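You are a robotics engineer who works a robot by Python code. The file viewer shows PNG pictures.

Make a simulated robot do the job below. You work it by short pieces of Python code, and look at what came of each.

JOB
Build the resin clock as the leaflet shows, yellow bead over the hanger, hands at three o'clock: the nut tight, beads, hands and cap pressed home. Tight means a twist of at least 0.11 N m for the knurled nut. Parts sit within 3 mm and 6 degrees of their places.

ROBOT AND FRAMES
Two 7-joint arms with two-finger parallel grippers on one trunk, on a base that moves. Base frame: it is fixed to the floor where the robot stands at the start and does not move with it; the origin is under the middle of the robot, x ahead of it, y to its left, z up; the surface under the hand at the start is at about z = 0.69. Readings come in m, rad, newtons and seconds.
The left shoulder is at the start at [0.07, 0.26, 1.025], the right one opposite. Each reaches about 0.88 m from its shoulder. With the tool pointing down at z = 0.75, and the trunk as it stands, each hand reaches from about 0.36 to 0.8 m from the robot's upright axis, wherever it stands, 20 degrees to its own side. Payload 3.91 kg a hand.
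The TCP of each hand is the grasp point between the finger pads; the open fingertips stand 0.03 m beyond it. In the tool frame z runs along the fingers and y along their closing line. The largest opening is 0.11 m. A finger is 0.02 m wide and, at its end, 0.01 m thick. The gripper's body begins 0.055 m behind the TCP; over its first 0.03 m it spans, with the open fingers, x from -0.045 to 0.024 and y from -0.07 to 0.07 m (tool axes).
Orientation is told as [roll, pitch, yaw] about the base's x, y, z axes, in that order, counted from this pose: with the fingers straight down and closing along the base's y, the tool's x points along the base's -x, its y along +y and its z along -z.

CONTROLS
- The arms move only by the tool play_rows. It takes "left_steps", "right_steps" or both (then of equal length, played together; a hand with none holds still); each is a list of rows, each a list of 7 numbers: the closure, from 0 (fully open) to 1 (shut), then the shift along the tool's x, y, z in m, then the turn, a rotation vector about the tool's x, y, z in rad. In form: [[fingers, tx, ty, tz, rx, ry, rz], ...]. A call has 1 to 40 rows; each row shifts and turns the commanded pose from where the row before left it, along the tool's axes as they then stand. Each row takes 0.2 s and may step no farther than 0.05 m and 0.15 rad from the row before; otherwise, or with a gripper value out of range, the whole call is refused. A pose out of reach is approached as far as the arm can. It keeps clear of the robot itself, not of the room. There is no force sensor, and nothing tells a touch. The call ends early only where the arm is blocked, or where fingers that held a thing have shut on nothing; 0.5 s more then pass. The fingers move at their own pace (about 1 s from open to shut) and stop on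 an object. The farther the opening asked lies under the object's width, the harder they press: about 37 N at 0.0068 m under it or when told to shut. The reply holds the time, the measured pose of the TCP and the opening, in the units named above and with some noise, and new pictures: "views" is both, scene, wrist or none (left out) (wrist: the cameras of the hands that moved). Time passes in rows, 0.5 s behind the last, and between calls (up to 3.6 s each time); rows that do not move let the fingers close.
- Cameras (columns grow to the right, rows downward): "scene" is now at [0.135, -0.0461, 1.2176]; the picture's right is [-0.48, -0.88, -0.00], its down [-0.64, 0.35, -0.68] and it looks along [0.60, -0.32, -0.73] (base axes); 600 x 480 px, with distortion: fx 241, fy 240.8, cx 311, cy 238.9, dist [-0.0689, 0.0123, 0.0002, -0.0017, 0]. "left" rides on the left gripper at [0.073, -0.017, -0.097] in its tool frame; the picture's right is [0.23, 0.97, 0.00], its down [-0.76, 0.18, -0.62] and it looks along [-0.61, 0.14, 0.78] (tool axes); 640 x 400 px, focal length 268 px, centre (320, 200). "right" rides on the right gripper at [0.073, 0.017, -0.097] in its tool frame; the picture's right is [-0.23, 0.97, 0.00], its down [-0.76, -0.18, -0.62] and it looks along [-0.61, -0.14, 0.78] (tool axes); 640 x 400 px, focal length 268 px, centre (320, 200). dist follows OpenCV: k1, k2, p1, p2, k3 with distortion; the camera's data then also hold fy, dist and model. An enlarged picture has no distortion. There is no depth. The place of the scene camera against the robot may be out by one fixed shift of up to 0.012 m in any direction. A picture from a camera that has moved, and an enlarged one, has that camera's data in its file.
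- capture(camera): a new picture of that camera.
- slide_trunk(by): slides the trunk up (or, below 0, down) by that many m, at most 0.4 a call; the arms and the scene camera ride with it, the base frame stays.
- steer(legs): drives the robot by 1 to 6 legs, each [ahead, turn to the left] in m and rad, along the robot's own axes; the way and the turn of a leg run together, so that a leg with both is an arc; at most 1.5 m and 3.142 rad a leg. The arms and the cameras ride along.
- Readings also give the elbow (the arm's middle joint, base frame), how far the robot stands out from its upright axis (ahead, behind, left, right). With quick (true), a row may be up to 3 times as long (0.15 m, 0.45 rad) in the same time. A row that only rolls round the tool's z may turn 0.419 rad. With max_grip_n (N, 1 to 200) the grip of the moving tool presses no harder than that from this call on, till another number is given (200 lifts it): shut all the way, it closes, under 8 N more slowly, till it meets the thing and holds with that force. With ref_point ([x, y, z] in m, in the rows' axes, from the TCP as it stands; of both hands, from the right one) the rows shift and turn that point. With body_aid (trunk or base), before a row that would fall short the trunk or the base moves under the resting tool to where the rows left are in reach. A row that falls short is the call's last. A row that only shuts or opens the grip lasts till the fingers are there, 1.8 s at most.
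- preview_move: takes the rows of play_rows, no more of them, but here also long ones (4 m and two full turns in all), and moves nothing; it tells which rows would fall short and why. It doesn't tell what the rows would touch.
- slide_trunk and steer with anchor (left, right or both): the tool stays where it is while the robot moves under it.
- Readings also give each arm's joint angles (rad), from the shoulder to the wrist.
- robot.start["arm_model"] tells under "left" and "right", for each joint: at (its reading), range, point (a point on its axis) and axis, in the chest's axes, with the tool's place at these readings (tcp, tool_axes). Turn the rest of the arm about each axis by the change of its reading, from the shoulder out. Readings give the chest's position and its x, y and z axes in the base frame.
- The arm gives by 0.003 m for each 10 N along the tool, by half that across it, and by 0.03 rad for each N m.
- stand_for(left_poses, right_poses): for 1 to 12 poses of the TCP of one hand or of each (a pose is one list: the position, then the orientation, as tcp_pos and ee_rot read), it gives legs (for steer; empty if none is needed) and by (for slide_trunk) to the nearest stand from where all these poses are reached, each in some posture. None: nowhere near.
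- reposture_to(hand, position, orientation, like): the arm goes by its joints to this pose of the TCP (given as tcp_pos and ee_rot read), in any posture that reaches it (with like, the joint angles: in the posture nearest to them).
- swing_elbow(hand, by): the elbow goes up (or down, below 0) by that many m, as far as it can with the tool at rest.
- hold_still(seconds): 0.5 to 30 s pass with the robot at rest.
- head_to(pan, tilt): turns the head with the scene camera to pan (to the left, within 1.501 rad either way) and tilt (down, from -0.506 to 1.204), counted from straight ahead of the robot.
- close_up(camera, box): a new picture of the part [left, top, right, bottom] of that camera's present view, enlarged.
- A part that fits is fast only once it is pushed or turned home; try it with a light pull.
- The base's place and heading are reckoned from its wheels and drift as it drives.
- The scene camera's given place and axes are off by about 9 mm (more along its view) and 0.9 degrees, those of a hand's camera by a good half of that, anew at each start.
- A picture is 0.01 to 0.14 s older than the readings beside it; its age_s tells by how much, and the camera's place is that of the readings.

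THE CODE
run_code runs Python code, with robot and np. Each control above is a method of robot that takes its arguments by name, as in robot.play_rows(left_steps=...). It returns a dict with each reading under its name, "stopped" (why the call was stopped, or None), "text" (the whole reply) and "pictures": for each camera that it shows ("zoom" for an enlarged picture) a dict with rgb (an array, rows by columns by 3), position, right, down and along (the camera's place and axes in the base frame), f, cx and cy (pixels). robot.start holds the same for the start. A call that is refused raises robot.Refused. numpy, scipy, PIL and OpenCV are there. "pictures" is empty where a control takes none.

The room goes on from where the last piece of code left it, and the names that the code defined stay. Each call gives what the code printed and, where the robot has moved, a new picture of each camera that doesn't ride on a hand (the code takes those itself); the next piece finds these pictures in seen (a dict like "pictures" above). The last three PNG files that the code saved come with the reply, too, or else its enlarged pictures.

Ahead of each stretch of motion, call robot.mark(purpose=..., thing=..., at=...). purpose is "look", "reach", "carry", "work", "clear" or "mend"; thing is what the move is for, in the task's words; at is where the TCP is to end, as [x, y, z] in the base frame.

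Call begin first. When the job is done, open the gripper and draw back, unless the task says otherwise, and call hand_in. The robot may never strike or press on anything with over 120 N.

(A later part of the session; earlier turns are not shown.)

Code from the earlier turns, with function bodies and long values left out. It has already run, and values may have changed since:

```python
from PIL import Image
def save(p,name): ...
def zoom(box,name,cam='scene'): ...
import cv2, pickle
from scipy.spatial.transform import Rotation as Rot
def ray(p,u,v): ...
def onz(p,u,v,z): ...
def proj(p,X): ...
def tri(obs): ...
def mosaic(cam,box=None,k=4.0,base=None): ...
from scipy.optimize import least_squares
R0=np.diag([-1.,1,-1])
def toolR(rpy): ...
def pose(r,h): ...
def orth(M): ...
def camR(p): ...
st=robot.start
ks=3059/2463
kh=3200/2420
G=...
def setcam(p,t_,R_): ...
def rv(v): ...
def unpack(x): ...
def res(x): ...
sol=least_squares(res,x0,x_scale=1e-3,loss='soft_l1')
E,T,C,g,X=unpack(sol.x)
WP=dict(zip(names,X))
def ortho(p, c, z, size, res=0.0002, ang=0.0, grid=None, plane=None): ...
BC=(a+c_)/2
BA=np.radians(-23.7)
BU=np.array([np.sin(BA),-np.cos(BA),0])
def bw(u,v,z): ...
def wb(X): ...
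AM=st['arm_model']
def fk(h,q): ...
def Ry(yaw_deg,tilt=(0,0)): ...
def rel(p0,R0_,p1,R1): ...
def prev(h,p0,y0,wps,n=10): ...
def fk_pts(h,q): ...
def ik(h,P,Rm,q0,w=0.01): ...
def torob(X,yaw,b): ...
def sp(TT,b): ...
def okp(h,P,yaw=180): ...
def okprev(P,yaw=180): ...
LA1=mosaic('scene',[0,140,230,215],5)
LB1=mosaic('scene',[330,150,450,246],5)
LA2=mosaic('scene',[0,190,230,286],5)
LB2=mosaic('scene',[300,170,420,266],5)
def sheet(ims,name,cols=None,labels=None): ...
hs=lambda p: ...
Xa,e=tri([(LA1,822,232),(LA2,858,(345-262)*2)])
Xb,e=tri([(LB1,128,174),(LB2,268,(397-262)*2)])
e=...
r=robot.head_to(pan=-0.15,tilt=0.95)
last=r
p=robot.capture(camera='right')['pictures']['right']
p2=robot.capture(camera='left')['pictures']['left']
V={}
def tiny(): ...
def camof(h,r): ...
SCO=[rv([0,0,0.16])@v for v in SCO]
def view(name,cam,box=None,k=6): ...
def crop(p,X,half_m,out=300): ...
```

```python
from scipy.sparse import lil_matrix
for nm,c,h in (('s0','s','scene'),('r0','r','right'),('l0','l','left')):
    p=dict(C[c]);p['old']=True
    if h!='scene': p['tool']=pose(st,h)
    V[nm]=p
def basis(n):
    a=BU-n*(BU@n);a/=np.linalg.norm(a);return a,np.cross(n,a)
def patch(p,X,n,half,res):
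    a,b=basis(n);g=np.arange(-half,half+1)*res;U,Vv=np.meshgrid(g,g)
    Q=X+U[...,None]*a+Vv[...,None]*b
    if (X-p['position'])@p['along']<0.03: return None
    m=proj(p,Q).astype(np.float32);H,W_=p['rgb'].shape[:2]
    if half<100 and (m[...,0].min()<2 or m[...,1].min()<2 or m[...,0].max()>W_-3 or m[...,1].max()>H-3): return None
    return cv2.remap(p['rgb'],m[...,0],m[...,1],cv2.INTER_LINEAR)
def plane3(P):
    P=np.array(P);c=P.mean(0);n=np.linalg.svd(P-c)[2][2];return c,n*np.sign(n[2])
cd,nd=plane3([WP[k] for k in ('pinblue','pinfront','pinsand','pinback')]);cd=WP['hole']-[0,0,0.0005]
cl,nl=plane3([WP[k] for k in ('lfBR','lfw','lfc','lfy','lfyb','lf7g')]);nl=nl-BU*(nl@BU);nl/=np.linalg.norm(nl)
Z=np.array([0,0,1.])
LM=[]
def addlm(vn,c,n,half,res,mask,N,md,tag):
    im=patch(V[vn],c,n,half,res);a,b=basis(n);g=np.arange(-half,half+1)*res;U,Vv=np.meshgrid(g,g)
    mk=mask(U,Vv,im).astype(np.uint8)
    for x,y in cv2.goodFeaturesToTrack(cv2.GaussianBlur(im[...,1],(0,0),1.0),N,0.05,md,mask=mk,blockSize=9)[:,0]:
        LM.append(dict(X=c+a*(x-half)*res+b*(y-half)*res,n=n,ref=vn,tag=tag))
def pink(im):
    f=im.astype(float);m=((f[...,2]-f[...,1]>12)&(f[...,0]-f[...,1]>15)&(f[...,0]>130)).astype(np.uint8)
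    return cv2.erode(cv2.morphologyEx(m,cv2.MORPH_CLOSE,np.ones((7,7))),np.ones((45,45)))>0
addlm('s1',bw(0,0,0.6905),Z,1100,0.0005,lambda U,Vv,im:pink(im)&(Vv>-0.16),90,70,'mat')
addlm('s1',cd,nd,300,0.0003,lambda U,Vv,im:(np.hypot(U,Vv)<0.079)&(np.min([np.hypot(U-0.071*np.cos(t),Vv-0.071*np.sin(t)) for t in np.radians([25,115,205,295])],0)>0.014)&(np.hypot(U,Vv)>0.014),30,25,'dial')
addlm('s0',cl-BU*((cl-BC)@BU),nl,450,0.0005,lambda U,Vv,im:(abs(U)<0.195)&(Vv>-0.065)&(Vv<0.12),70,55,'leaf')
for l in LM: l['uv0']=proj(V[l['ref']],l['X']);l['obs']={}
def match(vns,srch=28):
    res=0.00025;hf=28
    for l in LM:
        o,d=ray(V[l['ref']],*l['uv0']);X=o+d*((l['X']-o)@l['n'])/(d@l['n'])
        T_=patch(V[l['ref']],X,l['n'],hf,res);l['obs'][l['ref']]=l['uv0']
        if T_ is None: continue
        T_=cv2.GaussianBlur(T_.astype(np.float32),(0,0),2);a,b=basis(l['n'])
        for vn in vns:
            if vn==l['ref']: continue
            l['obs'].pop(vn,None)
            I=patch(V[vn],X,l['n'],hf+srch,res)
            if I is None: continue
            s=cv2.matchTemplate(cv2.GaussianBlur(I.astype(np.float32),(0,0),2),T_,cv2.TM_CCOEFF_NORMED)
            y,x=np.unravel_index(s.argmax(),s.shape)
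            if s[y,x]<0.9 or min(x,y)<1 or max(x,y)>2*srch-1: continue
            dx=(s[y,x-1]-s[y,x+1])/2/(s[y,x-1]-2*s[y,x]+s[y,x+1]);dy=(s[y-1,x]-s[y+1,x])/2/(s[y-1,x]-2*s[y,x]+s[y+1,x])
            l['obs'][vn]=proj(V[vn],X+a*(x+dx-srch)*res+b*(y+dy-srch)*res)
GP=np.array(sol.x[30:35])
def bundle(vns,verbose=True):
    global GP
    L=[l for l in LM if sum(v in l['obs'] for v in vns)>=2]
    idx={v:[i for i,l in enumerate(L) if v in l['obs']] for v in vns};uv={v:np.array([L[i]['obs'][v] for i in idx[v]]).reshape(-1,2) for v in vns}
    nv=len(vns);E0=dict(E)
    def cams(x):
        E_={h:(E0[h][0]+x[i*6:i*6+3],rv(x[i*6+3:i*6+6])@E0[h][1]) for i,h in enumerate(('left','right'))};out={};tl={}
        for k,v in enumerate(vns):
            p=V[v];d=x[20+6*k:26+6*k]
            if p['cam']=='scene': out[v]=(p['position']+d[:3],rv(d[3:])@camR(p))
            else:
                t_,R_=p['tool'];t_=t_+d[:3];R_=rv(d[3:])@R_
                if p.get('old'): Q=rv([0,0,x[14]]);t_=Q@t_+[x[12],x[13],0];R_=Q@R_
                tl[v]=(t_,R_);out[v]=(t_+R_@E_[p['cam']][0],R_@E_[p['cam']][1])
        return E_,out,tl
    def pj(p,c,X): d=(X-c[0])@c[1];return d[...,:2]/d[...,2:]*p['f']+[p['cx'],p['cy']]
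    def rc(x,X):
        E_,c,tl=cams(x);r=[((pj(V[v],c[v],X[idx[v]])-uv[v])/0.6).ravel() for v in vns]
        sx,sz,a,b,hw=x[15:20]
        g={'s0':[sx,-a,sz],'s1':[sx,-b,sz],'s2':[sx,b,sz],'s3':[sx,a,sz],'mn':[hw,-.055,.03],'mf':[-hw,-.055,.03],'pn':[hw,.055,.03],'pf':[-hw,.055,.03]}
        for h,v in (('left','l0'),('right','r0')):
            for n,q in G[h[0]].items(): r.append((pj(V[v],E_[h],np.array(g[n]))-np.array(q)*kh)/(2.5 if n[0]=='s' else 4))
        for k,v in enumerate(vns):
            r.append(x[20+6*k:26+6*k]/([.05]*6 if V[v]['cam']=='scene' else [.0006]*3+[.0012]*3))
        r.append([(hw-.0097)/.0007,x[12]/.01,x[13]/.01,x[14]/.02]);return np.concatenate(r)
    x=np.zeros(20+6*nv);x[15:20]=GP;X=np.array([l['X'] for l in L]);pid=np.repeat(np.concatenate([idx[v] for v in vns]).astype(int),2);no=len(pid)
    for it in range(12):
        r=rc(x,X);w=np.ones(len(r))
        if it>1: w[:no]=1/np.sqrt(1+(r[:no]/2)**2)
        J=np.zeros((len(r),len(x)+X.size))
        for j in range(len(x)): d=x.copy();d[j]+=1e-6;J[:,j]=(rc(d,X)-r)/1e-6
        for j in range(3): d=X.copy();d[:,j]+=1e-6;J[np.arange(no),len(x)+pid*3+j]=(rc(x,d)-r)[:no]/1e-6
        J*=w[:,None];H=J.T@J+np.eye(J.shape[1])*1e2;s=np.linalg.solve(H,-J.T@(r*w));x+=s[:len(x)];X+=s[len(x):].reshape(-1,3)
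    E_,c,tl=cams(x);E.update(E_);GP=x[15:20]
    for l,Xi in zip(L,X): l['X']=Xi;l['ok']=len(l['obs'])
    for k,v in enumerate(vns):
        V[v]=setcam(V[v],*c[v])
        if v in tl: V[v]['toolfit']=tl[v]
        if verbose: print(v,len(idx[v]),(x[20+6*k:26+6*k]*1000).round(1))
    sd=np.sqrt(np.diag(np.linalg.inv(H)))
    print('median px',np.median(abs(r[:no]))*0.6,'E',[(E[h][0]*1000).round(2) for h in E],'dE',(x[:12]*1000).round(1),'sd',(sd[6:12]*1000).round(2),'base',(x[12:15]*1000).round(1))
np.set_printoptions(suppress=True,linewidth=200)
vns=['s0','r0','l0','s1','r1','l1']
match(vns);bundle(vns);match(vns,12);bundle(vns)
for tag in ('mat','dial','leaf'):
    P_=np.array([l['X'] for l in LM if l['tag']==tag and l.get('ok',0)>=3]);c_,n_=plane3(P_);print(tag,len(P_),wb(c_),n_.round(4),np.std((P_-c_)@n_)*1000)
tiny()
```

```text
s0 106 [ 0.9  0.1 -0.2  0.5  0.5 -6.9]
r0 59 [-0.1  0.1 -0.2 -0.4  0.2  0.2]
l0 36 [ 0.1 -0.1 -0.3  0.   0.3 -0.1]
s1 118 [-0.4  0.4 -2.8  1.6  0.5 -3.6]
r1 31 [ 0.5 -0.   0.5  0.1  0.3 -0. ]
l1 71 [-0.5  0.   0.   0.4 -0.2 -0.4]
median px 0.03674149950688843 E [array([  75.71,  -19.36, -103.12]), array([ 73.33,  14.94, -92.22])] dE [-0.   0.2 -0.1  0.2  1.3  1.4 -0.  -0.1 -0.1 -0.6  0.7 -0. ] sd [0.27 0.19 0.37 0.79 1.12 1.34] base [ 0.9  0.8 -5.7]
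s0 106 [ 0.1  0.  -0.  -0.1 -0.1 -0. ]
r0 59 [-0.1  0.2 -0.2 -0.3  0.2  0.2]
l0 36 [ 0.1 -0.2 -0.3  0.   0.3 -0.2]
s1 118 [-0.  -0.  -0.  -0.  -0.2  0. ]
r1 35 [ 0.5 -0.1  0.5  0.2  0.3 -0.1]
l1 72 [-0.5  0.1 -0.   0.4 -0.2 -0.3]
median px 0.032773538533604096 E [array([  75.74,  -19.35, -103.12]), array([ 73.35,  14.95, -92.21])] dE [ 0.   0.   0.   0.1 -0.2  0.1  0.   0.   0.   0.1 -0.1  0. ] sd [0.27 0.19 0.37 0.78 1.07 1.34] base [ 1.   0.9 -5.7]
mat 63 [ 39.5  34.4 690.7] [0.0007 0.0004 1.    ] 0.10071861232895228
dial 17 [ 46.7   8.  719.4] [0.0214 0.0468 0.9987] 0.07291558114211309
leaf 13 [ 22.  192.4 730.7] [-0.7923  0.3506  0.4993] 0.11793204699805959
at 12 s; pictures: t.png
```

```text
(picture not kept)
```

```python
from scipy.ndimage import gaussian_filter1d
def circ(c,r,cam=None,side=None,n=36,span=75,Rm=None):
    c=np.asarray(c,float)
    if side is None: t=np.linspace(0,2*np.pi,n,endpoint=False)
    else:
        d=cam-c
        if Rm is not None: d=Rm.T@d
        t=np.arctan2(d[1],d[0])+(0 if side=='near' else np.pi)+np.radians(np.linspace(-span,span,max(5,int(n*span/180))))
    q=r*np.stack([np.cos(t),np.sin(t),0*t],1)
    return c+(q if Rm is None else q@Rm.T)
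def seg(a,b,n=10,m=0.1): a,b=np.asarray(a,float),np.asarray(b,float);return a+np.linspace(m,1-m,n)[:,None]*(b-a)
def sil(c,r,z0,z1,cam,n=5,m=0.2):
    d=np.array([cam[0]-c[0],cam[1]-c[1]]);t0=np.arctan2(d[1],d[0]);a=np.arccos(min(r/np.linalg.norm(d),0.99))
    return [seg([c[0]+r*np.cos(t),c[1]+r*np.sin(t),z0],[c[0]+r*np.cos(t),c[1]+r*np.sin(t),z1],n,m) for t in (t0-a,t0+a)]
def hidden(p,X):
    # points hidden by the right gripper's fingers
    g=p.get('grip')
    if g is None: return np.zeros(len(X),bool)
    t_,R_,w=g;o=R_.T@(p['position']-t_);D=(X-t_)@R_-o;out=np.zeros(len(X),bool);m=0.0008
    B=[([-.046,-.072,-.2],[.025,.072,-.054])]
    for s in (1,-1):
        for y1,z1 in ((.0105,.03),(.016,.012)):
            ys=sorted([s*(w/2-m),s*(w/2+y1+m)]);B.append(([-.01-m,ys[0],-.06],[.01+m,ys[1],z1+m]))
    for lo,hi in B:
        a=(np.array(lo)-o)/D;b=(np.array(hi)-o)/D;tn=np.minimum(a,b).max(1);tf=np.maximum(a,b).min(1);out|=(tn<tf)&(tn<1)&(tf>0)
    return out
def meas(p,lines,rng_m,thr=2.5):
    U=[proj(p,l) for l in lines];T_=np.concatenate([np.gradient(u,axis=0) for u in U]);U=np.concatenate(U);X=np.concatenate(lines)
    T_/=np.linalg.norm(T_,axis=1)[:,None]+1e-12;N=np.stack([-T_[:,1],T_[:,0]],1)
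    rp=max(1.5,rng_m*p['f']/np.mean((X-p['position'])@p['along']));s=np.arange(-rp-3,rp+3.01,0.25)
    Q=(U[:,None,None]+N[:,None,None]*s[None,:,None,None]+T_[:,None,None]*np.array([-1.5,0,1.5])[None,None,:,None]).astype(np.float32)
    I=cv2.remap(p['rgb'],Q[...,0].reshape(len(U),-1),Q[...,1].reshape(len(U),-1),cv2.INTER_LINEAR).reshape(len(U),len(s),3,3).mean(2)
    Gm=np.linalg.norm(gaussian_filter1d(I,3,axis=1,order=1),axis=2)*4
    pk=np.zeros_like(Gm,bool);pk[:,1:-1]=(Gm[:,1:-1]>=Gm[:,:-2])&(Gm[:,1:-1]>Gm[:,2:]);pk&=abs(s)<=rp
    sc=np.where(pk,Gm*np.exp(-0.5*(s/rp)**2),0);k=np.clip(sc.argmax(1),1,len(s)-2);i=np.arange(len(U))
    den=Gm[i,k-1]-2*Gm[i,k]+Gm[i,k+1];off=s[k]+0.25*np.clip((Gm[i,k-1]-Gm[i,k+1])/2/np.where(den==0,-1,den),-1,1)
    H,W_=p['rgb'].shape[:2]
    ok=(sc.max(1)>thr)&(U[:,0]>8)&(U[:,1]>8)&(U[:,0]<W_-8)&(U[:,1]<H-8)&~hidden(p,X)
    return U+N*off[:,None],N,ok
def fit(model,P,free,views,rngs=(0.0015,0.0008,0.0004,0.0003),prior=None,verbose=True,name=''):
    P=dict(P);views=[V[v] if isinstance(v,str) else v for v in views];free=free.split();P0=dict(P)
    for rg in rngs:
        M=[meas(p,model(P,p['position']),rg) for p in views]
        def f(x):
            Q=dict(P);Q.update(zip(free,x));r=[]
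            for p,(u,n,ok) in zip(views,M): r.append((((proj(p,np.concatenate(model(Q,p['position'])))-u)*n).sum(1))[ok])
            r.append([(Q[k]-P0[k])/(prior or {}).get(k,0.02 if k not in('a','tx','ty') else 0.3)*0.5 for k in free]);return np.concatenate(r)
        s=least_squares(f,[P[k] for k in free],x_scale=1e-3,loss='cauchy',f_scale=max(0.5,rg*1500));P.update(zip(free,map(float,s.x)))
    if verbose: print(name,{k:round(np.degrees(P[k]).item() if k in('a','tx','ty') else P[k]*1000,2) for k in free},'n',[int(m[2].sum()) for m in M],'med px',round(float(np.median(abs(s.fun))),2))
    return P
def overlay(p,lines,X=None,half=None,out=300,col=(255,0,255)):
    p=V[p] if isinstance(p,str) else p;A=np.concatenate(lines)
    if X is None: X=(A.max(0)+A.min(0))/2
    if half is None: half=np.linalg.norm(A-X,axis=1).max()*1.3
    X=np.asarray(X,float);im=crop(p,X,half,out).copy();d=X-p['position'];n=d/np.linalg.norm(d);up=Z-n*n[2];up/=np.linalg.norm(up);rt=np.cross(n,up)
    hw,hh=(half,half) if np.isscalar(half) else half;s=2*hw/out
    A=A[~hidden(p,A)];D=A-p['position'];D=D*((d@n)/(D@n))[:,None]-d
    for x,y in zip(out/2+D@rt/s,hh/s-D@up/s): cv2.circle(im,(int(round(x*8)),int(round(y*8))),7,col,-1,cv2.LINE_AA,3)
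    return im
def ov(model,P,v,**k):
    p=V[v] if isinstance(v,str) else v;return overlay(p,model(P,p['position']),**k)
def m_cyl(P,cam):
    c=[P['x'],P['y'],P['z']];L=[circ(c,P['r'],cam,'far',span=85)]
    if P['h']>0.004: L+=[circ(c,P['r'],cam,'near')]+sil(c,P['r'],P['z']-P['h'],P['z'],cam,3)
    L.append(circ([c[0],c[1],c[2]-P['h']],P['r'],cam,'near'))
    if P.get('ri'): L.append(circ(c,P['ri']) if P['h']>0.004 else circ(c,P['ri'],cam,'near'))
    return L
def fr(P):
    Rm=rv([P.get('tx',0),P.get('ty',0),0])@rv([0,0,P['a']]);c=np.array([P['x'],P['y'],P['z']]);return (lambda x,y,z=0:c+Rm@[x,y,z]),Rm
def m_hang(P,cam):
    F,Rm=fr(P);w=P['w']/2;a,b=-P['l0'],P['l1'];L=[circ(F(0,0),P['r'],cam,'near',span=85,Rm=Rm),circ(F(0,0,-P['h']),P['r'],cam,'far',Rm=Rm),circ(F(P['d'],0),P['r2'],cam,'near',span=85,Rm=Rm),circ(F(P['d'],0,-P['h']),P['r2'],cam,'far',Rm=Rm)]
    for (x0,y0,x1,y1,nx,ny) in ((a,w,b,w,0,1),(a,-w,b,-w,0,-1),(a,-w,a,w,-1,0),(b,-w,b,w,1,0)):
        z=-P['h'] if (cam-F(x0,y0))@(Rm@[nx,ny,0])>0 else 0
        L.append(seg(F(x0,y0,z),F(x1,y1,z),20 if ny else 10,0.05))
    return L
def ob(X): return rv([0,0,-0.0057])@X+[0.001,0.0009,0]
PT={};ims=[]
init={'green':(ob(WP['green']),.009,.008,0,['s0','r0','l0','s1','r1']),'yellow':(ob(WP['yellow']),.009,.008,0,['s0','r0','s1','r1','l1']),'white':(ob(WP['white'])-[0,0,.002],.009,.008,0,['s0','r0','s1','l1']),
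'red':(onz(V['s0'],1047*ks,933*ks,.7105),.009,.008,0,['s0','s1','l1']),'nut':(ob(WP['nut']),.0098,.008,.004,['s0','r0','s1','r1']),'cap':(onz(V['s0'],795*ks,1229*ks,.7125),.0065,.01,0,['s0','l0','s1','l1']),
'brass':(ob(WP['bw'])-[0,0,.002],.0105,.0015,.0045,['r0','s1','l1']),'rubber':(bw(-227,106,.7052),.012,.0025,.0045,['r0','s1','r1','l1'])}
for k,(X,r_,h_,ri,vs) in init.items():
    PT[k]=fit(m_cyl,dict(x=X[0],y=X[1],z=X[2],r=r_,h=h_,ri=ri),'x y z r h'+(' ri' if ri else ''),vs,(0.002,0.0012,0.0008,0.0004),name=k);ims.append(ov(m_cyl,PT[k],vs[0] if k!='rubber' else 'r1'))
X=bw(-143,131,.7042)
PT['hang']=fit(m_hang,dict(x=X[0],y=X[1],z=X[2],a=BA+np.radians(86),w=.024,l0=.012,l1=.052,d=.042,r=.0047,r2=.0033,h=.0015),'x y z a w l0 l1 d r r2 h',['s0','s1','r1','l1'],(0.003,0.002,0.001,0.0005),name='hang')
sheet(ims,'a.png',4)
```

```text
green {'x': 382.74, 'y': -371.74, 'z': 710.99, 'r': 9.0, 'h': 7.77} n [52, 47, 52, 52, 53] med px 0.12
yellow {'x': 457.44, 'y': -180.85, 'z': 710.82, 'r': 8.98, 'h': 7.88} n [51, 53, 49, 53, 50] med px 0.11
white {'x': 562.71, 'y': -516.09, 'z': 710.77, 'r': 9.0, 'h': 7.72} n [52, 51, 49, 46] med px 0.14
red {'x': 736.15, 'y': -234.45, 'z': 710.74, 'r': 8.89, 'h': 7.65} n [53, 53, 53] med px 0.13
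nut {'x': 368.27, 'y': -411.6, 'z': 710.15, 'r': 9.81, 'h': 7.08, 'ri': 4.1} n [86, 82, 89, 82] med px 0.21
Traceback (most recent call last):
  File "code24", line 83, in <module>
    PT[k]=fit(m_cyl,dict(x=X[0],y=X[1],z=X[2],r=r_,h=h_,ri=ri),'x y z r h'+(' ri' if ri else ''),vs,(0.002,0.0012,0.0008,0.0004),name=k);ims.append(ov(m_cyl,PT[k],vs[0] if k!='rubber' else 'r1'))
          ~~~^^^^^^^^^^^^^^^^^^^^^^^^^^^^^^^^^^^^^^^^^^^^^^^^^^^^^^^^^^^^^^^^^^^^^^^^^^^^^^^^^^^^^^^^^^^^^^^^^^^^^^^^^^^^^^^^^^^^^^^^^^^
  File "code24", line 49, in fit
    s=least_squares(f,[P[k] for k in free],x_scale=1e-3,loss='cauchy',f_scale=max(0.5,rg*1500));P.update(zip(free,map(float,s.x)))
  File "code24", line 47, in f
    for p,(u,n,ok) in zip(views,M): r.append((((proj(p,np.concatenate(model(Q,p['position'])))-u)*n).sum(1))[ok])
                                                ~~~~~~~~~~~~~~~~~~~~~~~~~~~~~~~~~~~~~~~~~~~~~~^~
ValueError: operands could not be broadcast together with shapes (32,2) (53,2)
at 12 s; pictures: none, as the robot has not moved
```

```python
def m_cyl(P,cam):
    c=[P['x'],P['y'],P['z']];L=[circ(c,P['r'],cam,'far',span=85)];tall=P.get('tall',1)
    if tall: L+=[circ(c,P['r'],cam,'near')]+sil(c,P['r'],P['z']-P['h'],P['z'],cam,3)
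    L.append(circ([c[0],c[1],c[2]-P['h']],P['r'],cam,'near'))
    if P.get('ri'): L+=[circ(c,P['ri'])] if tall else [circ(c,P['ri'],cam,'near'),circ([c[0],c[1],c[2]-P['h']],P['ri'],cam,'far',span=65)]
    return L
ims=ims[:5]
init['cap']=(ob(init['cap'][0]),)+init['cap'][1:]
for k in ('cap','brass','rubber'):
    X,r_,h_,ri,vs=init[k]
    if k=='rubber': X=ob(X)
    PT[k]=fit(m_cyl,dict(x=X[0],y=X[1],z=.7028+h_,r=r_,h=h_,ri=ri,tall=k=='cap'),'x y',vs,(0.003,0.002),verbose=False)
    PT[k]=fit(m_cyl,PT[k],'x y z r h'+(' ri' if ri else ''),vs,(0.0012,0.0008,0.0004),name=k);ims.append(ov(m_cyl,PT[k],vs[0] if k!='rubber' else 'r1'))
X=ob(bw(-143,131,.7042))
PT['hang']=fit(m_hang,dict(x=X[0],y=X[1],z=X[2],a=BA+np.radians(86),w=.024,l0=.012,l1=.052,d=.042,r=.0047,r2=.0033,h=.0015),'x y z a w l0 l1 d r r2 h',['s0','s1','r1','l1'],(0.003,0.002,0.001,0.0005),name='hang')
sheet(ims,'a.png',4)
sheet([crop(V[v],X,(h,h*0.7),400) for X,h in ((ob(WP['hhub']),0.025),(ob(WP['mhub']),0.025)) for v in ('s0','r0','l1')],'b.png',3)
```

```text
cap {'x': 550.74, 'y': 7.96, 'z': 710.53, 'r': 6.46, 'h': 7.73} n [53, 53, 53, 52] med px 0.11
brass {'x': 527.87, 'y': -496.41, 'z': 704.07, 'r': 10.51, 'h': 0.07, 'ri': 4.2} n [60, 51, 49] med px 0.19
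rubber {'x': 752.01, 'y': -100.02, 'z': 704.51, 'r': 11.9, 'h': 1.83, 'ri': 4.33} n [60, 60, 60, 60] med px 0.09
hang {'x': 740.89, 'y': -188.0, 'z': 704.02, 'a': 61.88, 'w': 23.38, 'l0': 11.69, 'l1': 51.51, 'd': 41.93, 'r': 4.69, 'r2': 3.26, 'h': 0.42} n [124, 124, 124, 124] med px 0.19
at 12 s; pictures: a.png, b.png
```

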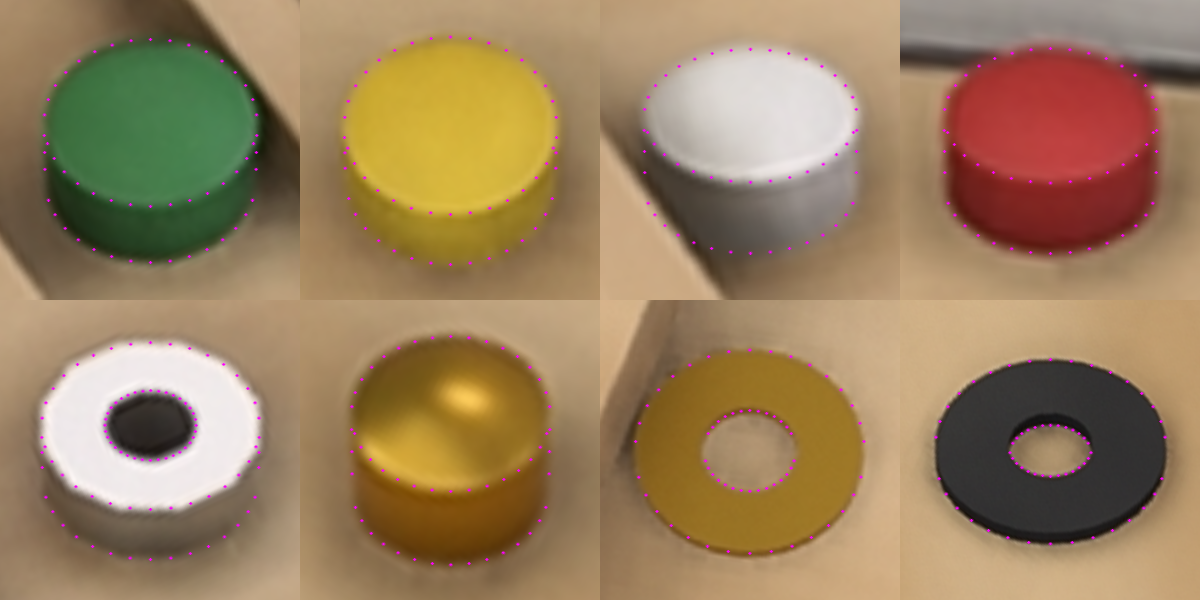

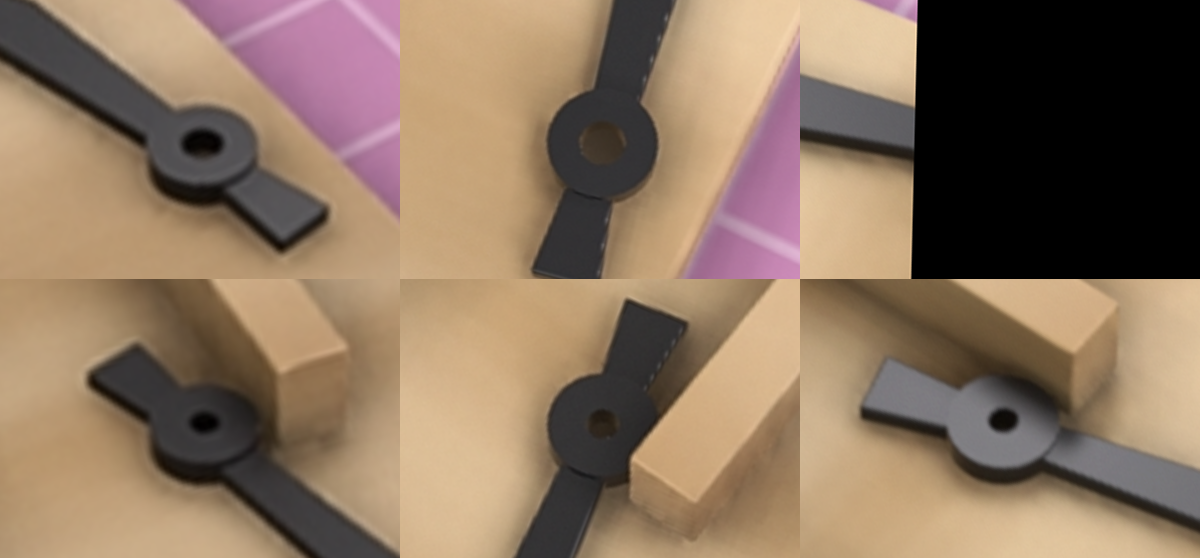

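```python
def m_mov(P,cam):
    c=[P['x'],P['y']];F,Rm=fr(P)
    L=sil(c,P['r0'],P['z']+.002,P['z0'],cam,10,.1)+sil(c,P['r1'],P['z0']+.002,P['z1'],cam,3)+sil(c,P['r2'],P['z1']+.002,P['z2'],cam,3)+[circ(F(0,0),P['r0'],cam,'near')]
    wo,wi,a0,a1,b,h=P['wo'],P['wi'],P['a0'],P['a1'],P['b'],P['h']
    for (x0,y0,x1,y1,nx,ny) in ((-a0,wo,b,wo,0,1),(-a0,-wo,b,-wo,0,-1),(-a0,-wo,-a0,wo,-1,0),(-a1,wi,b,wi,0,-1),(-a1,-wi,b,-wi,0,1),(-a1,-wi,-a1,wi,1,0),(b,wi,b,wo,1,0),(b,-wi,b,-wo,1,0)):
        z=0 if (cam-F(x0,y0))@(Rm@[nx,ny,0])>0 else h
        L.append(seg(F(x0,y0,z),F(x1,y1,z),3 if x0==b else 14,0.3 if x0==b else 0.08))
    return L
X=ob(WP['tip'])
P=dict(x=X[0],y=X[1],z=.7188,a=BA-0.0057,r0=.0039,r1=.0027,r2=.0018,z0=.7385,z1=.744,z2=.749,wo=.0157,wi=.0127,a0=.0157,a1=.0127,b=.025,h=.0015)
PT['mov']=fit(m_mov,P,'x y z a r0 r1 r2 wo wi a0 a1 b h',['r0','l0','s1','r1','l1'],(0.0015,0.001,0.0006,0.0004),name='mov')
sheet([ov(m_mov,PT['mov'],v,X=[X[0],X[1],.735],half=0.018,out=500) for v in ('r0','r1')],'a.png')
RB=np.array([0.1637,-0.015,-0.1828,1.1552]);QB=rv([0,0,RB[2]])
def r2w(X): return QB@np.array(X,float)+[RB[0],RB[1],0]
def w2c(X): return QB.T@(np.array(X,float)-[RB[0],RB[1],RB[3]])
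SH=np.array([PT['mov']['x'],PT['mov']['y'],0.735]);sc_=w2c(SH);print(sc_)
hull=np.array([[x,y,z] for x in(-.01,.01) for y in(-.07,.07) for z in(.03,)]+[[x,y,z] for x in(-.045,.03) for y in(-.08,.08) for z in(-.055,-.12)]+[[.1,y,z] for y in(-.045,.01) for z in(-.09,-.14)])
q0=np.array(last['left_joint angles']);lo,hi=np.array(AM['left']['range']).T
def f(q):
    t_,R_=fk('left',q);c=t_+R_@E['left'][0];d=(sc_-c)@(R_@E['left'][1]);u,v=320+268.5*d[0]/d[2],200+268.5*d[1]/d[2];Hh=t_+hull@R_.T
    return np.r_[0.15*(q-q0),30*np.maximum(0,0.225-Hh[:,1]),30*np.maximum(0,0.745-RB[3]-Hh[:,2]),20*max(0,c[2]+RB[3]-0.82),3*np.linalg.norm(sc_-c),max(0,abs(v-65)-5)/30,max(0,abs(u-320)-200)/30]
s=least_squares(f,np.array([1.5,0.6,-1.6,2.0,-0.9,0.3,-2.6]),bounds=(lo+0.15,hi-0.15));qL=s.x
t_,R_=fk('left',qL);c=t_+R_@E['left'][0];d=(sc_-c)@(R_@E['left'][1])
print(qL.round(2),t_+[0,0,RB[3]],R_.round(2),c+[0,0,RB[3]],np.linalg.norm(d),320+268.5*d[0]/d[2],200+268.5*d[1]/d[2],(fk_pts('left',qL)+[0,0,RB[3]]).round(2),np.degrees(Rot.from_matrix(R_@R0).magnitude()))
print([wb(r2w(p_+[0,0,RB[3]])) for p_ in fk_pts('left',qL)[3:]])
print('wall corner',wb(onz(V['l0'],1430*kh,620*kh,0)),'table left',wb(onz(V['s0'],55*ks,1330*ks,0.69)))
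```

```text
mov {'x': 611.23, 'y': -111.03, 'z': 721.85, 'a': -23.86, 'r0': 4.04, 'r1': 2.76, 'r2': 1.95, 'wo': 16.05, 'wi': 12.55, 'a0': 16.06, 'a1': 12.57, 'b': 25.01, 'h': 0.21} n [135, 126, 136, 134, 131] med px 0.21
[ 0.4575255  -0.01307773 -0.4202    ]
[ 0.68  0.99 -1.27  1.49 -0.48  0.98 -2.62] [0.43429933 0.25436756 0.77509664] [[ 0.02 -1.   -0.02]
 [-0.11  0.01 -0.99]
 [ 0.99  0.02 -0.11]] [0.45657319 0.3482282  0.86133873] 0.38275891452105 298.0149368574656 70.47592559939665 [[0.07 0.19 1.16]
 [0.07 0.26 1.16]
 [0.11 0.36 1.11]
 [0.22 0.56 0.98]
 [0.41 0.48 0.86]
 [0.44 0.44 0.8 ]
 [0.44 0.39 0.79]
 [0.43 0.25 0.78]] 116.47274959236789
[array([-662.2, -376.4,  978.5]), array([-627.2, -179.4,  856.7]), array([-598. , -141.2,  796. ]), array([-544.6, -129.6,  790. ]), array([-413.4, -101.1,  775.1])]
wall corner [-706.8  -30.5    0. ] table left [-670.1 -140.4  690. ]
at 12 s; pictures: a.png
```

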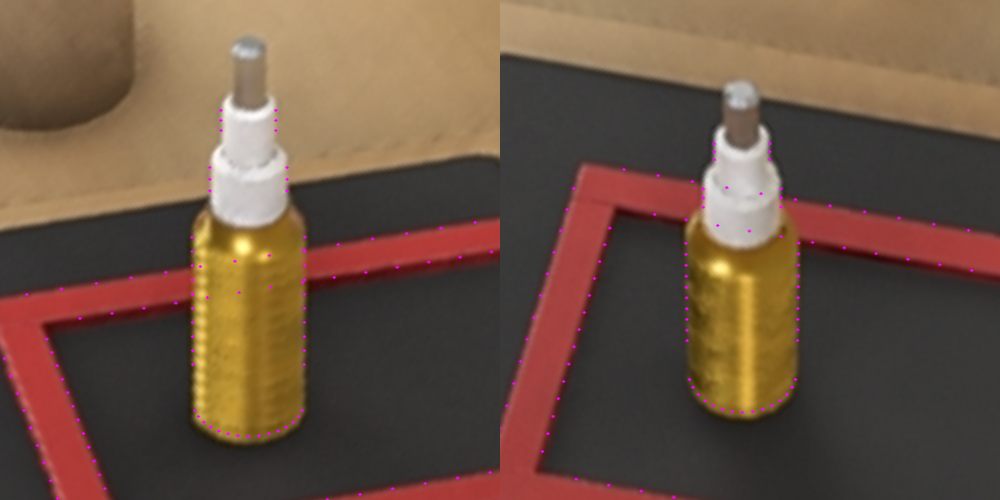

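```python
def f(q):
    t_,R_=fk('left',q);c=t_+R_@E['left'][0];d=(sc_-c)@(R_@E['left'][1]);u,v=320+268.5*d[0]/d[2],200+268.5*d[1]/d[2];Hh=t_+hull@R_.T
    return np.r_[0.15*(q-q0),30*np.maximum(0,0.215-Hh[:,1]),30*np.maximum(0,0.728-RB[3]-Hh[:,2]),20*max(0,c[2]+RB[3]-0.85),3*np.linalg.norm(sc_-c),max(0,abs(v-70)-20)/30,max(0,abs(u-320)-230)/30,10*max(0,R_[2,2]+0.64),10*max(0,fk_pts('left',q)[3][1]-0.47)]
s=least_squares(f,np.array([1.5,0.6,-1.6,2.0,-0.9,0.3,-2.6]),bounds=(lo+0.15,hi-0.15));qL=s.x
t_,R_=fk('left',qL);c=t_+R_@E['left'][0];d=(sc_-c)@(R_@E['left'][1])
print(qL.round(2),t_+[0,0,RB[3]],R_.round(2),c+[0,0,RB[3]],np.linalg.norm(d),320+268.5*d[0]/d[2],200+268.5*d[1]/d[2],np.degrees(Rot.from_matrix(R_@R0).magnitude()))
print([wb(r2w(p_+[0,0,RB[3]])) for p_ in fk_pts('left',qL)[3:]])
PLs,RLs=r2w(t_+[0,0,RB[3]]),QB@R_
from scipy.interpolate import PchipInterpolator
def split(Rm,near):
    # Rm = rv(tilt)@Ry(yaw)
    z=-Rm[:,2];ax=np.cross(Z,z);s=np.linalg.norm(ax);t=ax/s*np.arctan2(s,z[2]) if s>1e-9 else np.zeros(3)
    M=rv(-t)@Rm@R0;y=np.degrees(np.arctan2(M[1,0],M[0,0]));return y+360*round((near-y)/360),t[:2]
CMD={}
for h,near in (('left',0),('right',140)):
    t_,R_=pose(last,h);y,tl=split(R_,near);CMD[h]=np.r_[t_,y,tl,0.11]
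def S(h,pos=None,yaw=None,tilt=None,w=None,d=None,base=None):
    s=(CMD[h] if base is None else base).copy()
    if pos is not None: s[:3]=pos
    if d is not None: s[:3]+=d
    if yaw is not None: s[3]=yaw
    if tilt is not None: s[4:6]=tilt
    if w is not None: s[6]=w
    return s
def plan(h,wps,v=0.03,om=0.14,n=None):
    K=np.array([CMD[h]]+list(wps));vs=np.broadcast_to(v,len(wps))
    dur=[max(np.linalg.norm(b[:3]-a[:3])/vv,np.hypot(np.radians(b[3]-a[3]),np.linalg.norm(b[4:6]-a[4:6]))/om,0.5) for a,b,vv in zip(K,K[1:],vs)]
    t=np.r_[0,np.cumsum(dur)];F=PchipInterpolator(t,K);m=n or int(np.ceil(t[-1]))
    while True:
        Q=F(np.linspace(0,t[-1],m+1))
        rows=[[float(np.clip(1-b[6]/0.11,0,1))]+[float(x) for x in rel(a[:3],Ry(a[3],a[4:6]),b[:3],Ry(b[3],b[4:6]))] for a,b in zip(Q,Q[1:])]
        A=np.array(rows)
        if np.linalg.norm(A[:,1:4],axis=1).max()<0.049 and np.linalg.norm(A[:,4:],axis=1).max()<0.149: return rows
        m+=1
LOG=[]
def rep(r,h='right'):
    t_,R_=pose(r,h);y,tl=split(R_,CMD[h][3]);LOG.append((h,CMD[h].copy(),{k:v for k,v in r.items() if k!='pictures'}))
    print(h[0],'t',r['time_s'],'stop',r['stopped'],'pos',(t_*1000).round(1),'-cmd',((t_-CMD[h][:3])*1000).round(1),'yaw',round(y,2),round(y-CMD[h][3],2),'tilt',(tl*1000).round(1),'w',round(r[h+'_width']*1000,1),'q',np.round(r[h+'_joint angles'],2),'chest',r['chest position'][2])
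def go(wps,h='right',v=0.03,om=0.14,check=True,extra=0,**kw):
    global last
    rows=plan(h,wps,v,om);rows+=[[rows[-1][0]]+[0.]*6]*extra
    if check and len(rows)>3:
        t=robot.preview_move(**{h+'_steps':rows[:40]})['text']
        if 'short' in t: raise Exception(t)
    for i in range(0,len(rows),40):
        last=robot.play_rows(**{h+'_steps':rows[i:i+40]},**kw)
        if last['stopped']: print(last['text']);break
    CMD[h]=wps[-1].copy();rep(last,h);return last
def mark(purpose,thing,at): robot.mark(purpose=purpose,thing=thing,at=[float(x) for x in at[:3]])
y,tl=split(RLs,0);SL=np.r_[PLs,y,tl,0.11];print(SL)
rowsL=plan('left',[S('left',r2w([0.43,0.2,0.98]),(y-10)/2,tl/2),SL]);print(len(rowsL),robot.preview_move(left_steps=rowsL)['text'])
H_=PT['hang'];GH=fr(H_)[0](0.024,0);yH=np.degrees(H_['a'])+180;print(GH,yH)
w1=S('right',[0.66,-0.21,0.86],200,[0,0],0.07);w2=S('right',[GH[0],GH[1],0.755],yH,[0,0],0.036)
rowsR=plan('right',[w1,w2,S('right',d=[0,0,-0.025],base=w2)]);print(len(rowsR),robot.preview_move(right_steps=rowsR)['text']);tiny()
```

```text
[ 1.61  0.94 -2.42  1.85 -0.28  0.71 -2.85] [0.37605451 0.25319052 0.80057147] [[-0.46 -0.83 -0.32]
 [-0.37  0.5  -0.78]
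 [ 0.81 -0.24 -0.54]] [0.3898955  0.29558024 0.92204238] 0.36718999934446 142.42640937079318 23.945718341607602 75.38653562712923
[array([-676.8, -290.6, 1140.3]), array([-587.3, -156.2,  970.7]), array([-556.8, -132.9,  903.4]), array([-511.1, -140. ,  873.6]), array([-399. , -157.5,  800.6])]
[ 0.57951479  0.16561145  0.80057147 40.81249159 -0.84217583  0.53792988  0.11      ]
16 every row is in reach
[ 0.75220396 -0.16683177  0.70401666] 241.88454986574754
17 every row is in reach
at 12 s; pictures: scene, t.png
```

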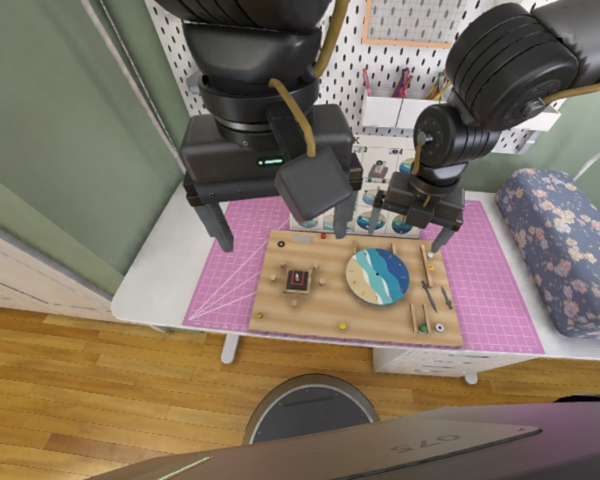

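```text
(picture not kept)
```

```python
import itertools
out=[]
for x_,y_,z_,yw,tx,ty in itertools.product((0.34,0.40),(0.25,0.29),(0.79,),(-15,0,15),(-0.35,-0.55),(0,-0.3)):
    R_=rv([tx,ty,0])@Ry(yw);t_=np.array([x_,y_,z_-RB[3]]);q,e=ik('left',t_,R_,np.array([1.7,0.4,-2.0,2.2,-0.9,0.2,-2.7]))
    c=t_+R_@E['left'][0];d=(sc_-c)@(R_@E['left'][1]);Hh=t_+hull@R_.T
    hid=hidden(dict(position=c,grip=(t_,R_,0.11)),sc_+np.array([[0,0,0],[0,0,.03],[.07,0,0],[-.07,0,0],[0,.07,0],[0,-.07,0]]))
    if e<0.01 and q[6]>-2.95 and q[3]<2.45 and not hid[:2].any(): print((x_,y_,yw,tx,ty),q.round(1),'camz',round(c[2]+RB[3],3),'d',round(np.linalg.norm(d),2),'px',int(320+268.5*d[0]/d[2]),int(200+268.5*d[1]/d[2]),'elb u',wb(r2w(fk_pts('left',q)[3]))[0],'miny,z',Hh[:,1].min().round(3),(Hh[:,2].min()+RB[3]).round(3),hid.sum())
```

```text
at 12 s; pictures: none, as the robot has not moved
```

```python
for x_,y_,z_,yw,tx,ty in [(0.40,0.27,0.79,0,-0.5,0),(0.40,0.27,0.79,25,-0.5,0),(0.34,0.27,0.79,25,-0.6,-0.3),(0.30,0.22,0.79,20,-0.5,-0.4),(0.40,0.27,0.79,40,-0.8,0),(0.42,0.30,0.77,215,0,0),(0.42,0.28,0.78,200,-0.3,0),(0.42,0.27,0.78,180,-0.45,0),(0.42,0.25,0.77,240,-0.5,0),(0.44,0.24,0.77,270,-0.6,0)]:
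    R_=rv([tx,ty,0])@Ry(yw);t_=np.array([x_,y_,z_-RB[3]]);q,e=ik('left',t_,R_,np.array([1.6,0.3,-2.1,2.0,-0.9,0.2,np.radians(yw-180)]))
    c=t_+R_@E['left'][0];d=(sc_-c)@(R_@E['left'][1]);Hh=t_+hull@R_.T
    hid=hidden(dict(position=c,grip=(t_,R_,0.11)),sc_+np.array([[0,0,0],[0,0,.03],[.07,0,0],[-.07,0,0],[0,.07,0],[0,-.07,0]]))
    print((x_,y_,yw,tx,ty),round(e,3),q.round(2),'camz',round(c[2]+RB[3],3),'d',round(np.linalg.norm(d),2),'px',int(320+268.5*d[0]/d[2]),int(200+268.5*d[1]/d[2]),'elb u',wb(r2w(fk_pts('left',q)[3]))[0],'miny,z',Hh[:,1].min().round(3),(Hh[:,2].min()+RB[3]).round(3),hid*1)
```

```text
(0.4, 0.27, 0, -0.5, 0) 0.0 [ 1.57  1.02 -2.13  2.1  -0.66  0.01 -3.76] camz 0.89 d 0.38 px 99 92 elb u -687.5 miny,z 0.194 0.73 [0 0 0 0 0 0]
(0.4, 0.27, 25, -0.5, 0) 0.0 [ 1.57  1.02 -2.13  2.1  -0.66  0.01 -3.32] camz 0.904 d 0.36 px 61 -32 elb u -687.5 miny,z 0.196 0.731 [0 0 0 0 0 0]
(0.34, 0.27, 25, -0.6, -0.3) 0.0 [ 1.38  1.28 -2.17  2.35 -0.29 -0.33 -3.67] camz 0.882 d 0.39 px 128 9 elb u -710.6 miny,z 0.199 0.723 [0 0 0 0 0 0]
(0.3, 0.22, 20, -0.5, -0.4) 0.086 [ 1.23  1.12 -2.26  2.51 -0.   -0.78 -3.93] camz 0.869 d 0.38 px 144 75 elb u -696.0 miny,z 0.147 0.724 [0 0 0 0 0 0]
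(0.4, 0.27, 40, -0.8, 0) 0.0 [ 1.44  1.13 -2.09  1.99 -0.44  0.29 -3.23] camz 0.907 d 0.37 px 177 -28 elb u -699.7 miny,z 0.207 0.726 [0 0 0 0 0 0]
(0.42, 0.3, 215, 0, 0) 0.0 [ 1.7   0.7  -2.29  2.07 -0.96 -0.2   0.31] camz 0.873 d 0.4 px 544 331 elb u -624.5 miny,z 0.209 0.74 [1 1 0 1 1 1]
(0.42, 0.28, 200, -0.3, 0) 0.0 [ 1.63  0.89 -2.18  2.06 -0.78 -0.07 -0.16] camz 0.865 d 0.39 px 537 207 elb u -665.9 miny,z 0.205 0.731 [0 0 0 1 0 0]
(0.42, 0.27, 180, -0.45, 0) 0.0 [ 1.57  0.96 -2.14  2.03 -0.68  0.01 -0.6 ] camz 0.864 d 0.37 px 558 110 elb u -677.5 miny,z 0.194 0.723 [0 0 0 0 0 0]
(0.42, 0.25, 240, -0.5, 0) 0.0 [ 1.52  0.93 -2.12  2.02 -0.62  0.01  0.44] camz 0.824 d 0.39 px 391 238 elb u -672.8 miny,z 0.197 0.723 [0 1 1 1 0 0]
(0.44, 0.24, 270, -0.6, 0) 0.0 [ 1.48  0.93 -2.08  1.93 -0.55  0.12  0.91] camz 0.812 d 0.38 px 302 228 elb u -671.5 miny,z 0.215 0.74 [0 1 0 0 0 0]
at 12 s; pictures: none, as the robot has not moved
```

```python
R_=QB@rv([-0.25,0,0])@Ry(190);y,tl=split(R_,180);SL=np.r_[r2w([0.41,0.30,0.80]),y,tl,0.11]
q,e=ik('left',w2c(SL[:3]),QB.T@R_,np.array([1.6,0.3,-2.1,2.0,-0.9,0.2,0]));print([wb(r2w(p_+[0,0,RB[3]])) for p_ in fk_pts('left',q)[3:6]])
wl=[S('left',r2w([0.41,0.19,1.0]),60,tl*0.2),SL]
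w1=S('right',[0.66,-0.22,0.86],200,[0,0],0.07);w2=S('right',[GH[0],GH[1],0.765],yH,[0,0],0.036)
rowsL=plan('left',wl,om=0.148);rowsR=plan('right',[w1,w2],n=len(rowsL)-4);rowsR=[[0.]*7]*4+rowsR;print(len(rowsL),len(rowsR))
t=robot.preview_move(left_steps=rowsL,right_steps=rowsR)['text'];print(t)
if 'short' not in t:
    mark('reach','hanger',w2)
    last=robot.play_rows(left_steps=rowsL,right_steps=rowsR);CMD['left']=SL;CMD['right']=w2;rep(last,'left');rep(last);print(wb(np.array(last['left_elbow'])))
    view('r2','right');view('l2','left',[380,40,640,290]);view('s2','scene',[180,195,520,360])
    sheet([cv2.resize(V[v]['rgb'],None,fx=.2,fy=.2,interpolation=cv2.INTER_AREA) for v in ('r2','l2')],'a.png')
```

```text
[array([-673.3, -283.5, 1170.2]), array([-520.4, -145.9, 1058.3]), array([-498.1, -145.9,  984.1])]
23 23
every row is in reach
l t 17.1 stop None pos [621.6 204.8 800.9] -cmd [ 0.2 -0.7  0.9] yaw 179.45 -0.08 tilt [-245.3   50.9] w 110.1 q [ 1.6   0.97 -2.02  2.11 -0.97 -0.08 -0.32] chest 1.1552
r t 17.1 stop None pos [ 750.8 -168.4  765.8] -cmd [-1.4 -1.6  0.8] yaw 241.8 -0.09 tilt [-3.  5.] w 35.9 q [ 1.57 -0.13 -2.24  0.95 -1.    0.37 -1.64] chest 1.1552
[-678.7 -296.4 1146.9]
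at 17 s; pictures: scene, a.png
```

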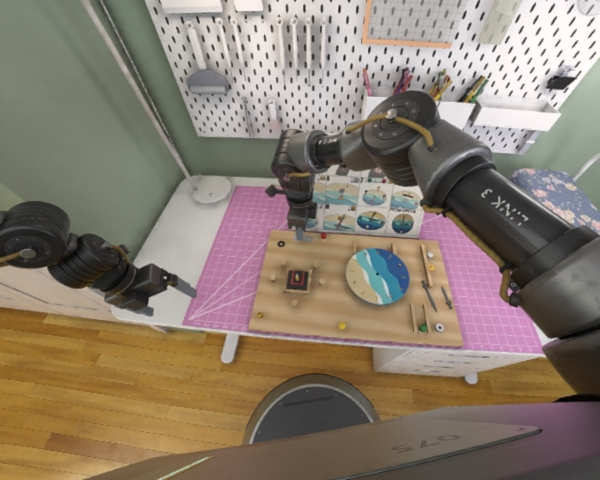

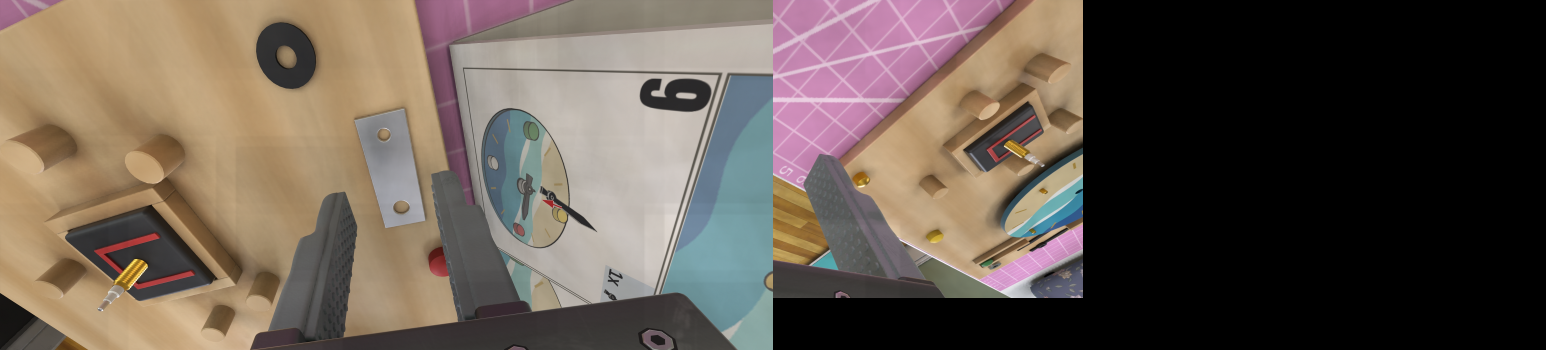

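```python
n0=len(LM)
P_=np.array([l['X'] for l in LM if l['tag']=='leaf' and l.get('ok',0)>=3]);cl,nl=plane3(P_)
addlm('s0',cl-BU*((cl-BC)@BU),nl,450,0.0005,lambda U,Vv,im:(U>-0.2)&(U<-0.05)&(Vv>-0.035)&(Vv<0.09),20,30,'leaf')
addlm('s1',bw(0,0,0.6907),Z,1100,0.0005,lambda U,Vv,im:pink(im)&(Vv>-0.16)&(abs(U)<0.36),50,40,'mat')
for l in LM[n0:]: l['uv0']=proj(V[l['ref']],l['X']);l['obs']={}
vns=['s0','r0','l0','s1','r1','l1','s2','r2','l2']
match(vns,14);bundle(vns)
for v in ('r2',):
    t_,R_=V[v]['toolfit'];print(t_*1000,split(R_,240))
def m_mov(P,cam):
    c=[P['x'],P['y']];F,Rm=fr(P)
    L=sil(c,P['r0'],P['z']+.002,P['z0'],cam,10,.1)+sil(c,P['r1'],.7435,.7475,cam,3)+sil(c,P['r2'],.749,.7525,cam,3)
    wo,wi,a0,a1,b,h=P['wo'],P['wi'],P['a0'],P['a1'],P['b'],P['h']
    for (x0,y0,x1,y1) in ((-a0,wo,b,wo),(-a0,-wo,b,-wo),(-a0,-wo,-a0,wo),(-a1,wi,b,wi),(-a1,-wi,b,-wi),(-a1,-wi,-a1,wi),(b,wi,b,wo),(b,-wi,b,-wo)):
        L.append(seg(F(x0,y0),F(x1,y1),3 if x0==b else 14,0.3 if x0==b else 0.08))
    return L
PT['mov']=fit(m_mov,PT['mov'],'x y z a r0 r1 r2 wo wi a0 a1 b',['r0','l0','s1','r1','l1','r2','l2','s2'],(0.0006,0.0004),name='mov')
def side(p,c,z0,z1,hw,res=0.00007,tick=0.001):
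    # picture laid on the upright plane through c that faces the camera, with a height scale
    p=V[p] if isinstance(p,str) else p;d=np.array([c[0],c[1],0])-p['position']*[1,1,0];d/=np.linalg.norm(d);rt=np.cross(d,Z)
    U,Zs=np.meshgrid(np.arange(-hw,hw,res),np.arange(z1,z0,-res));m=proj(p,np.array([c[0],c[1],0])+U[...,None]*rt+Zs[...,None]*Z).astype(np.float32)
    im=cv2.remap(p['rgb'],m[...,0],m[...,1],cv2.INTER_CUBIC)
    for k in range(int(np.ceil(z0/tick)),int(z1/tick)+1):
        y=int(round((z1-k*tick)/res));cv2.line(im,(0,y),(14 if k%5==0 else 6,y),(255,0,255),1);cv2.circle(im,(int(round(hw/res)),y),1,(255,0,255),-1)
        if k%5==0: cv2.putText(im,str(k),(16,y+4),cv2.FONT_HERSHEY_SIMPLEX,0.4,(255,0,255),1)
    return im
SH=np.array([PT['mov']['x'],PT['mov']['y'],0.735])
sheet([side(v,SH,0.715,0.763,0.013) for v in ('l2','r2')],'a.png')
```

```text
s0 160 [ 0.2 -0.5 -0.1  0.3 -0.8 -0.5]
r0 86 [-0.1  0.4 -0.1  0.4 -0.1  0.7]
l0 50 [ 0.1 -0.4 -0.3 -0.4  0.2 -0.8]
s1 173 [-0.2 -0.7 -0.2  0.2 -0.7 -0.4]
r1 51 [ 0.1 -0.1  0.8  0.5 -0.1  0.1]
l1 116 [-0.6 -0.4 -0.2 -0.1  0.2 -1.5]
s2 75 [-0.6  0.5 -3.1  1.  -0.3 -4.1]
r2 16 [ 0.1  0.4 -0.3  0.5 -0.1 -0.5]
l2 21 [ 0.3  0.1  0.1 -1.1  0.7  1.7]
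median px 0.041728556065208984 E [array([  75.93,  -19.63, -103.19]), array([ 73.5 ,  15.1 , -92.25])] dE [ 0.2 -0.3 -0.1 -0.9 -1.  -0.8  0.1  0.1 -0.   0.2 -0.3  0.1] sd [0.24 0.17 0.35 0.74 0.91 1.15] base [ 1.3  0.7 -6.3]
[ 750.90820106 -168.00078208  765.46616479] (np.float64(241.76926117500153), array([-0.00248617,  0.00489304]))
mov {'x': 610.89, 'y': -111.48, 'z': 722.42, 'a': -23.84, 'r0': 3.93, 'r1': 2.66, 'r2': 1.87, 'wo': 16.1, 'wi': 12.45, 'a0': 15.84, 'a1': 12.28, 'b': 25.23} n [91, 106, 115, 91, 117, 89, 89, 120] med px 0.3
at 17 s; pictures: a.png
```

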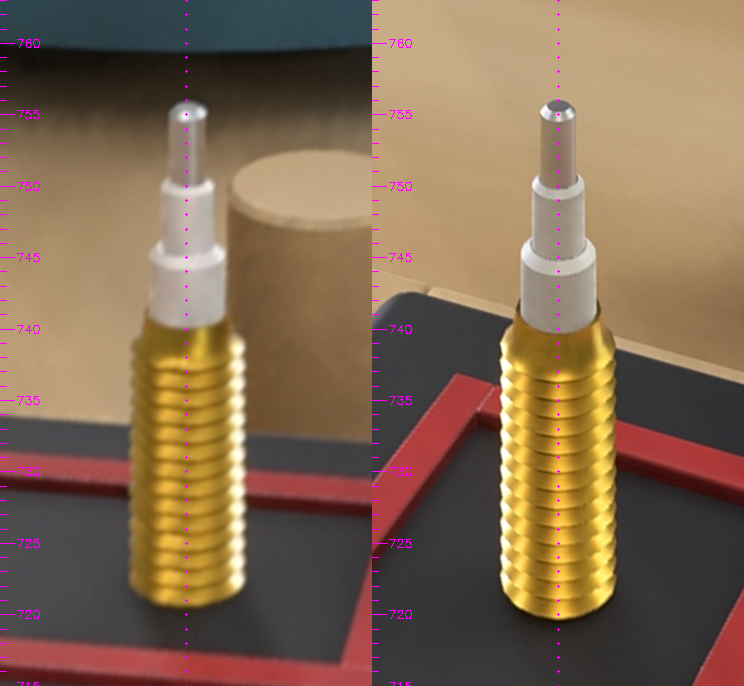

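```python
for k in init:
    vs=init[k][4]+(['r2'] if k=='rubber' else [])
    PT[k]=fit(m_cyl,PT[k],'x y z r h'+(' ri' if PT[k]['ri'] else ''),vs,(0.0012,0.0008,0.0004),name=k)
for v in ('r2','l2'): V[v]['grip']=(*V[v]['toolfit'],V[v]['width'])
PT['hang']['h']=0.0015
PT['hang']=fit(m_hang,PT['hang'],'x y z a w l0 l1 d r r2 h',['s0','s1','r1','l1','r2'],(0.001,0.0005),name='hang')
def m_fing(t_,R_,w):
    L=[]
    for s in (1,-1): L+=[seg([.01,s*w/2,.03],[-.01,s*w/2,.03],6,0),seg([.01,s*w/2,.03],[.01,s*w/2,0],6,0),seg([-.01,s*w/2,.03],[-.01,s*w/2,0],6,0),seg([.01,s*w/2,.03],[.01,s*(w/2+.01),.03],3,0)]
    return [t_+l@R_.T for l in L]
p=dict(V['r2']);p.pop('grip');t_,R_=p['toolfit']
sheet([ov(m_hang,PT['hang'],'r2',out=600,half=0.033),ov(m_mov,PT['mov'],'r2',out=600,half=0.033),overlay(p,m_fing(t_,R_,0.0359),t_+R_@[0,0,.025],0.03,600)],'a.png')
```

```text
green {'x': 382.79, 'y': -371.68, 'z': 711.82, 'r': 8.98, 'h': 7.75} n [52, 47, 52, 52, 53] med px 0.13
yellow {'x': 457.39, 'y': -181.15, 'z': 711.88, 'r': 8.97, 'h': 7.86} n [51, 52, 49, 53, 50] med px 0.11
white {'x': 562.39, 'y': -515.86, 'z': 711.73, 'r': 8.99, 'h': 7.71} n [52, 51, 51, 46] med px 0.14
red {'x': 735.55, 'y': -234.77, 'z': 711.99, 'r': 8.88, 'h': 7.63} n [53, 53, 53] med px 0.13
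nut {'x': 368.32, 'y': -411.49, 'z': 710.96, 'r': 9.8, 'h': 7.06, 'ri': 4.1} n [86, 82, 89, 81] med px 0.22
cap {'x': 550.55, 'y': 7.23, 'z': 711.8, 'r': 6.44, 'h': 7.71} n [53, 53, 53, 52] med px 0.12
brass {'x': 527.62, 'y': -496.2, 'z': 705.01, 'r': 10.49, 'h': 0.07, 'ri': 4.2} n [60, 51, 49] med px 0.19
rubber {'x': 751.37, 'y': -100.58, 'z': 705.86, 'r': 11.96, 'h': 1.73, 'ri': 4.3} n [60, 60, 60, 60, 60] med px 0.12
hang {'x': 740.3, 'y': -188.47, 'z': 705.4, 'a': 61.8, 'w': 23.17, 'l0': 11.51, 'l1': 51.66, 'd': 41.95, 'r': 4.71, 'r2': 3.28, 'h': 1.8} n [124, 124, 112, 118, 124] med px 0.41
at 17 s; pictures: a.png
```

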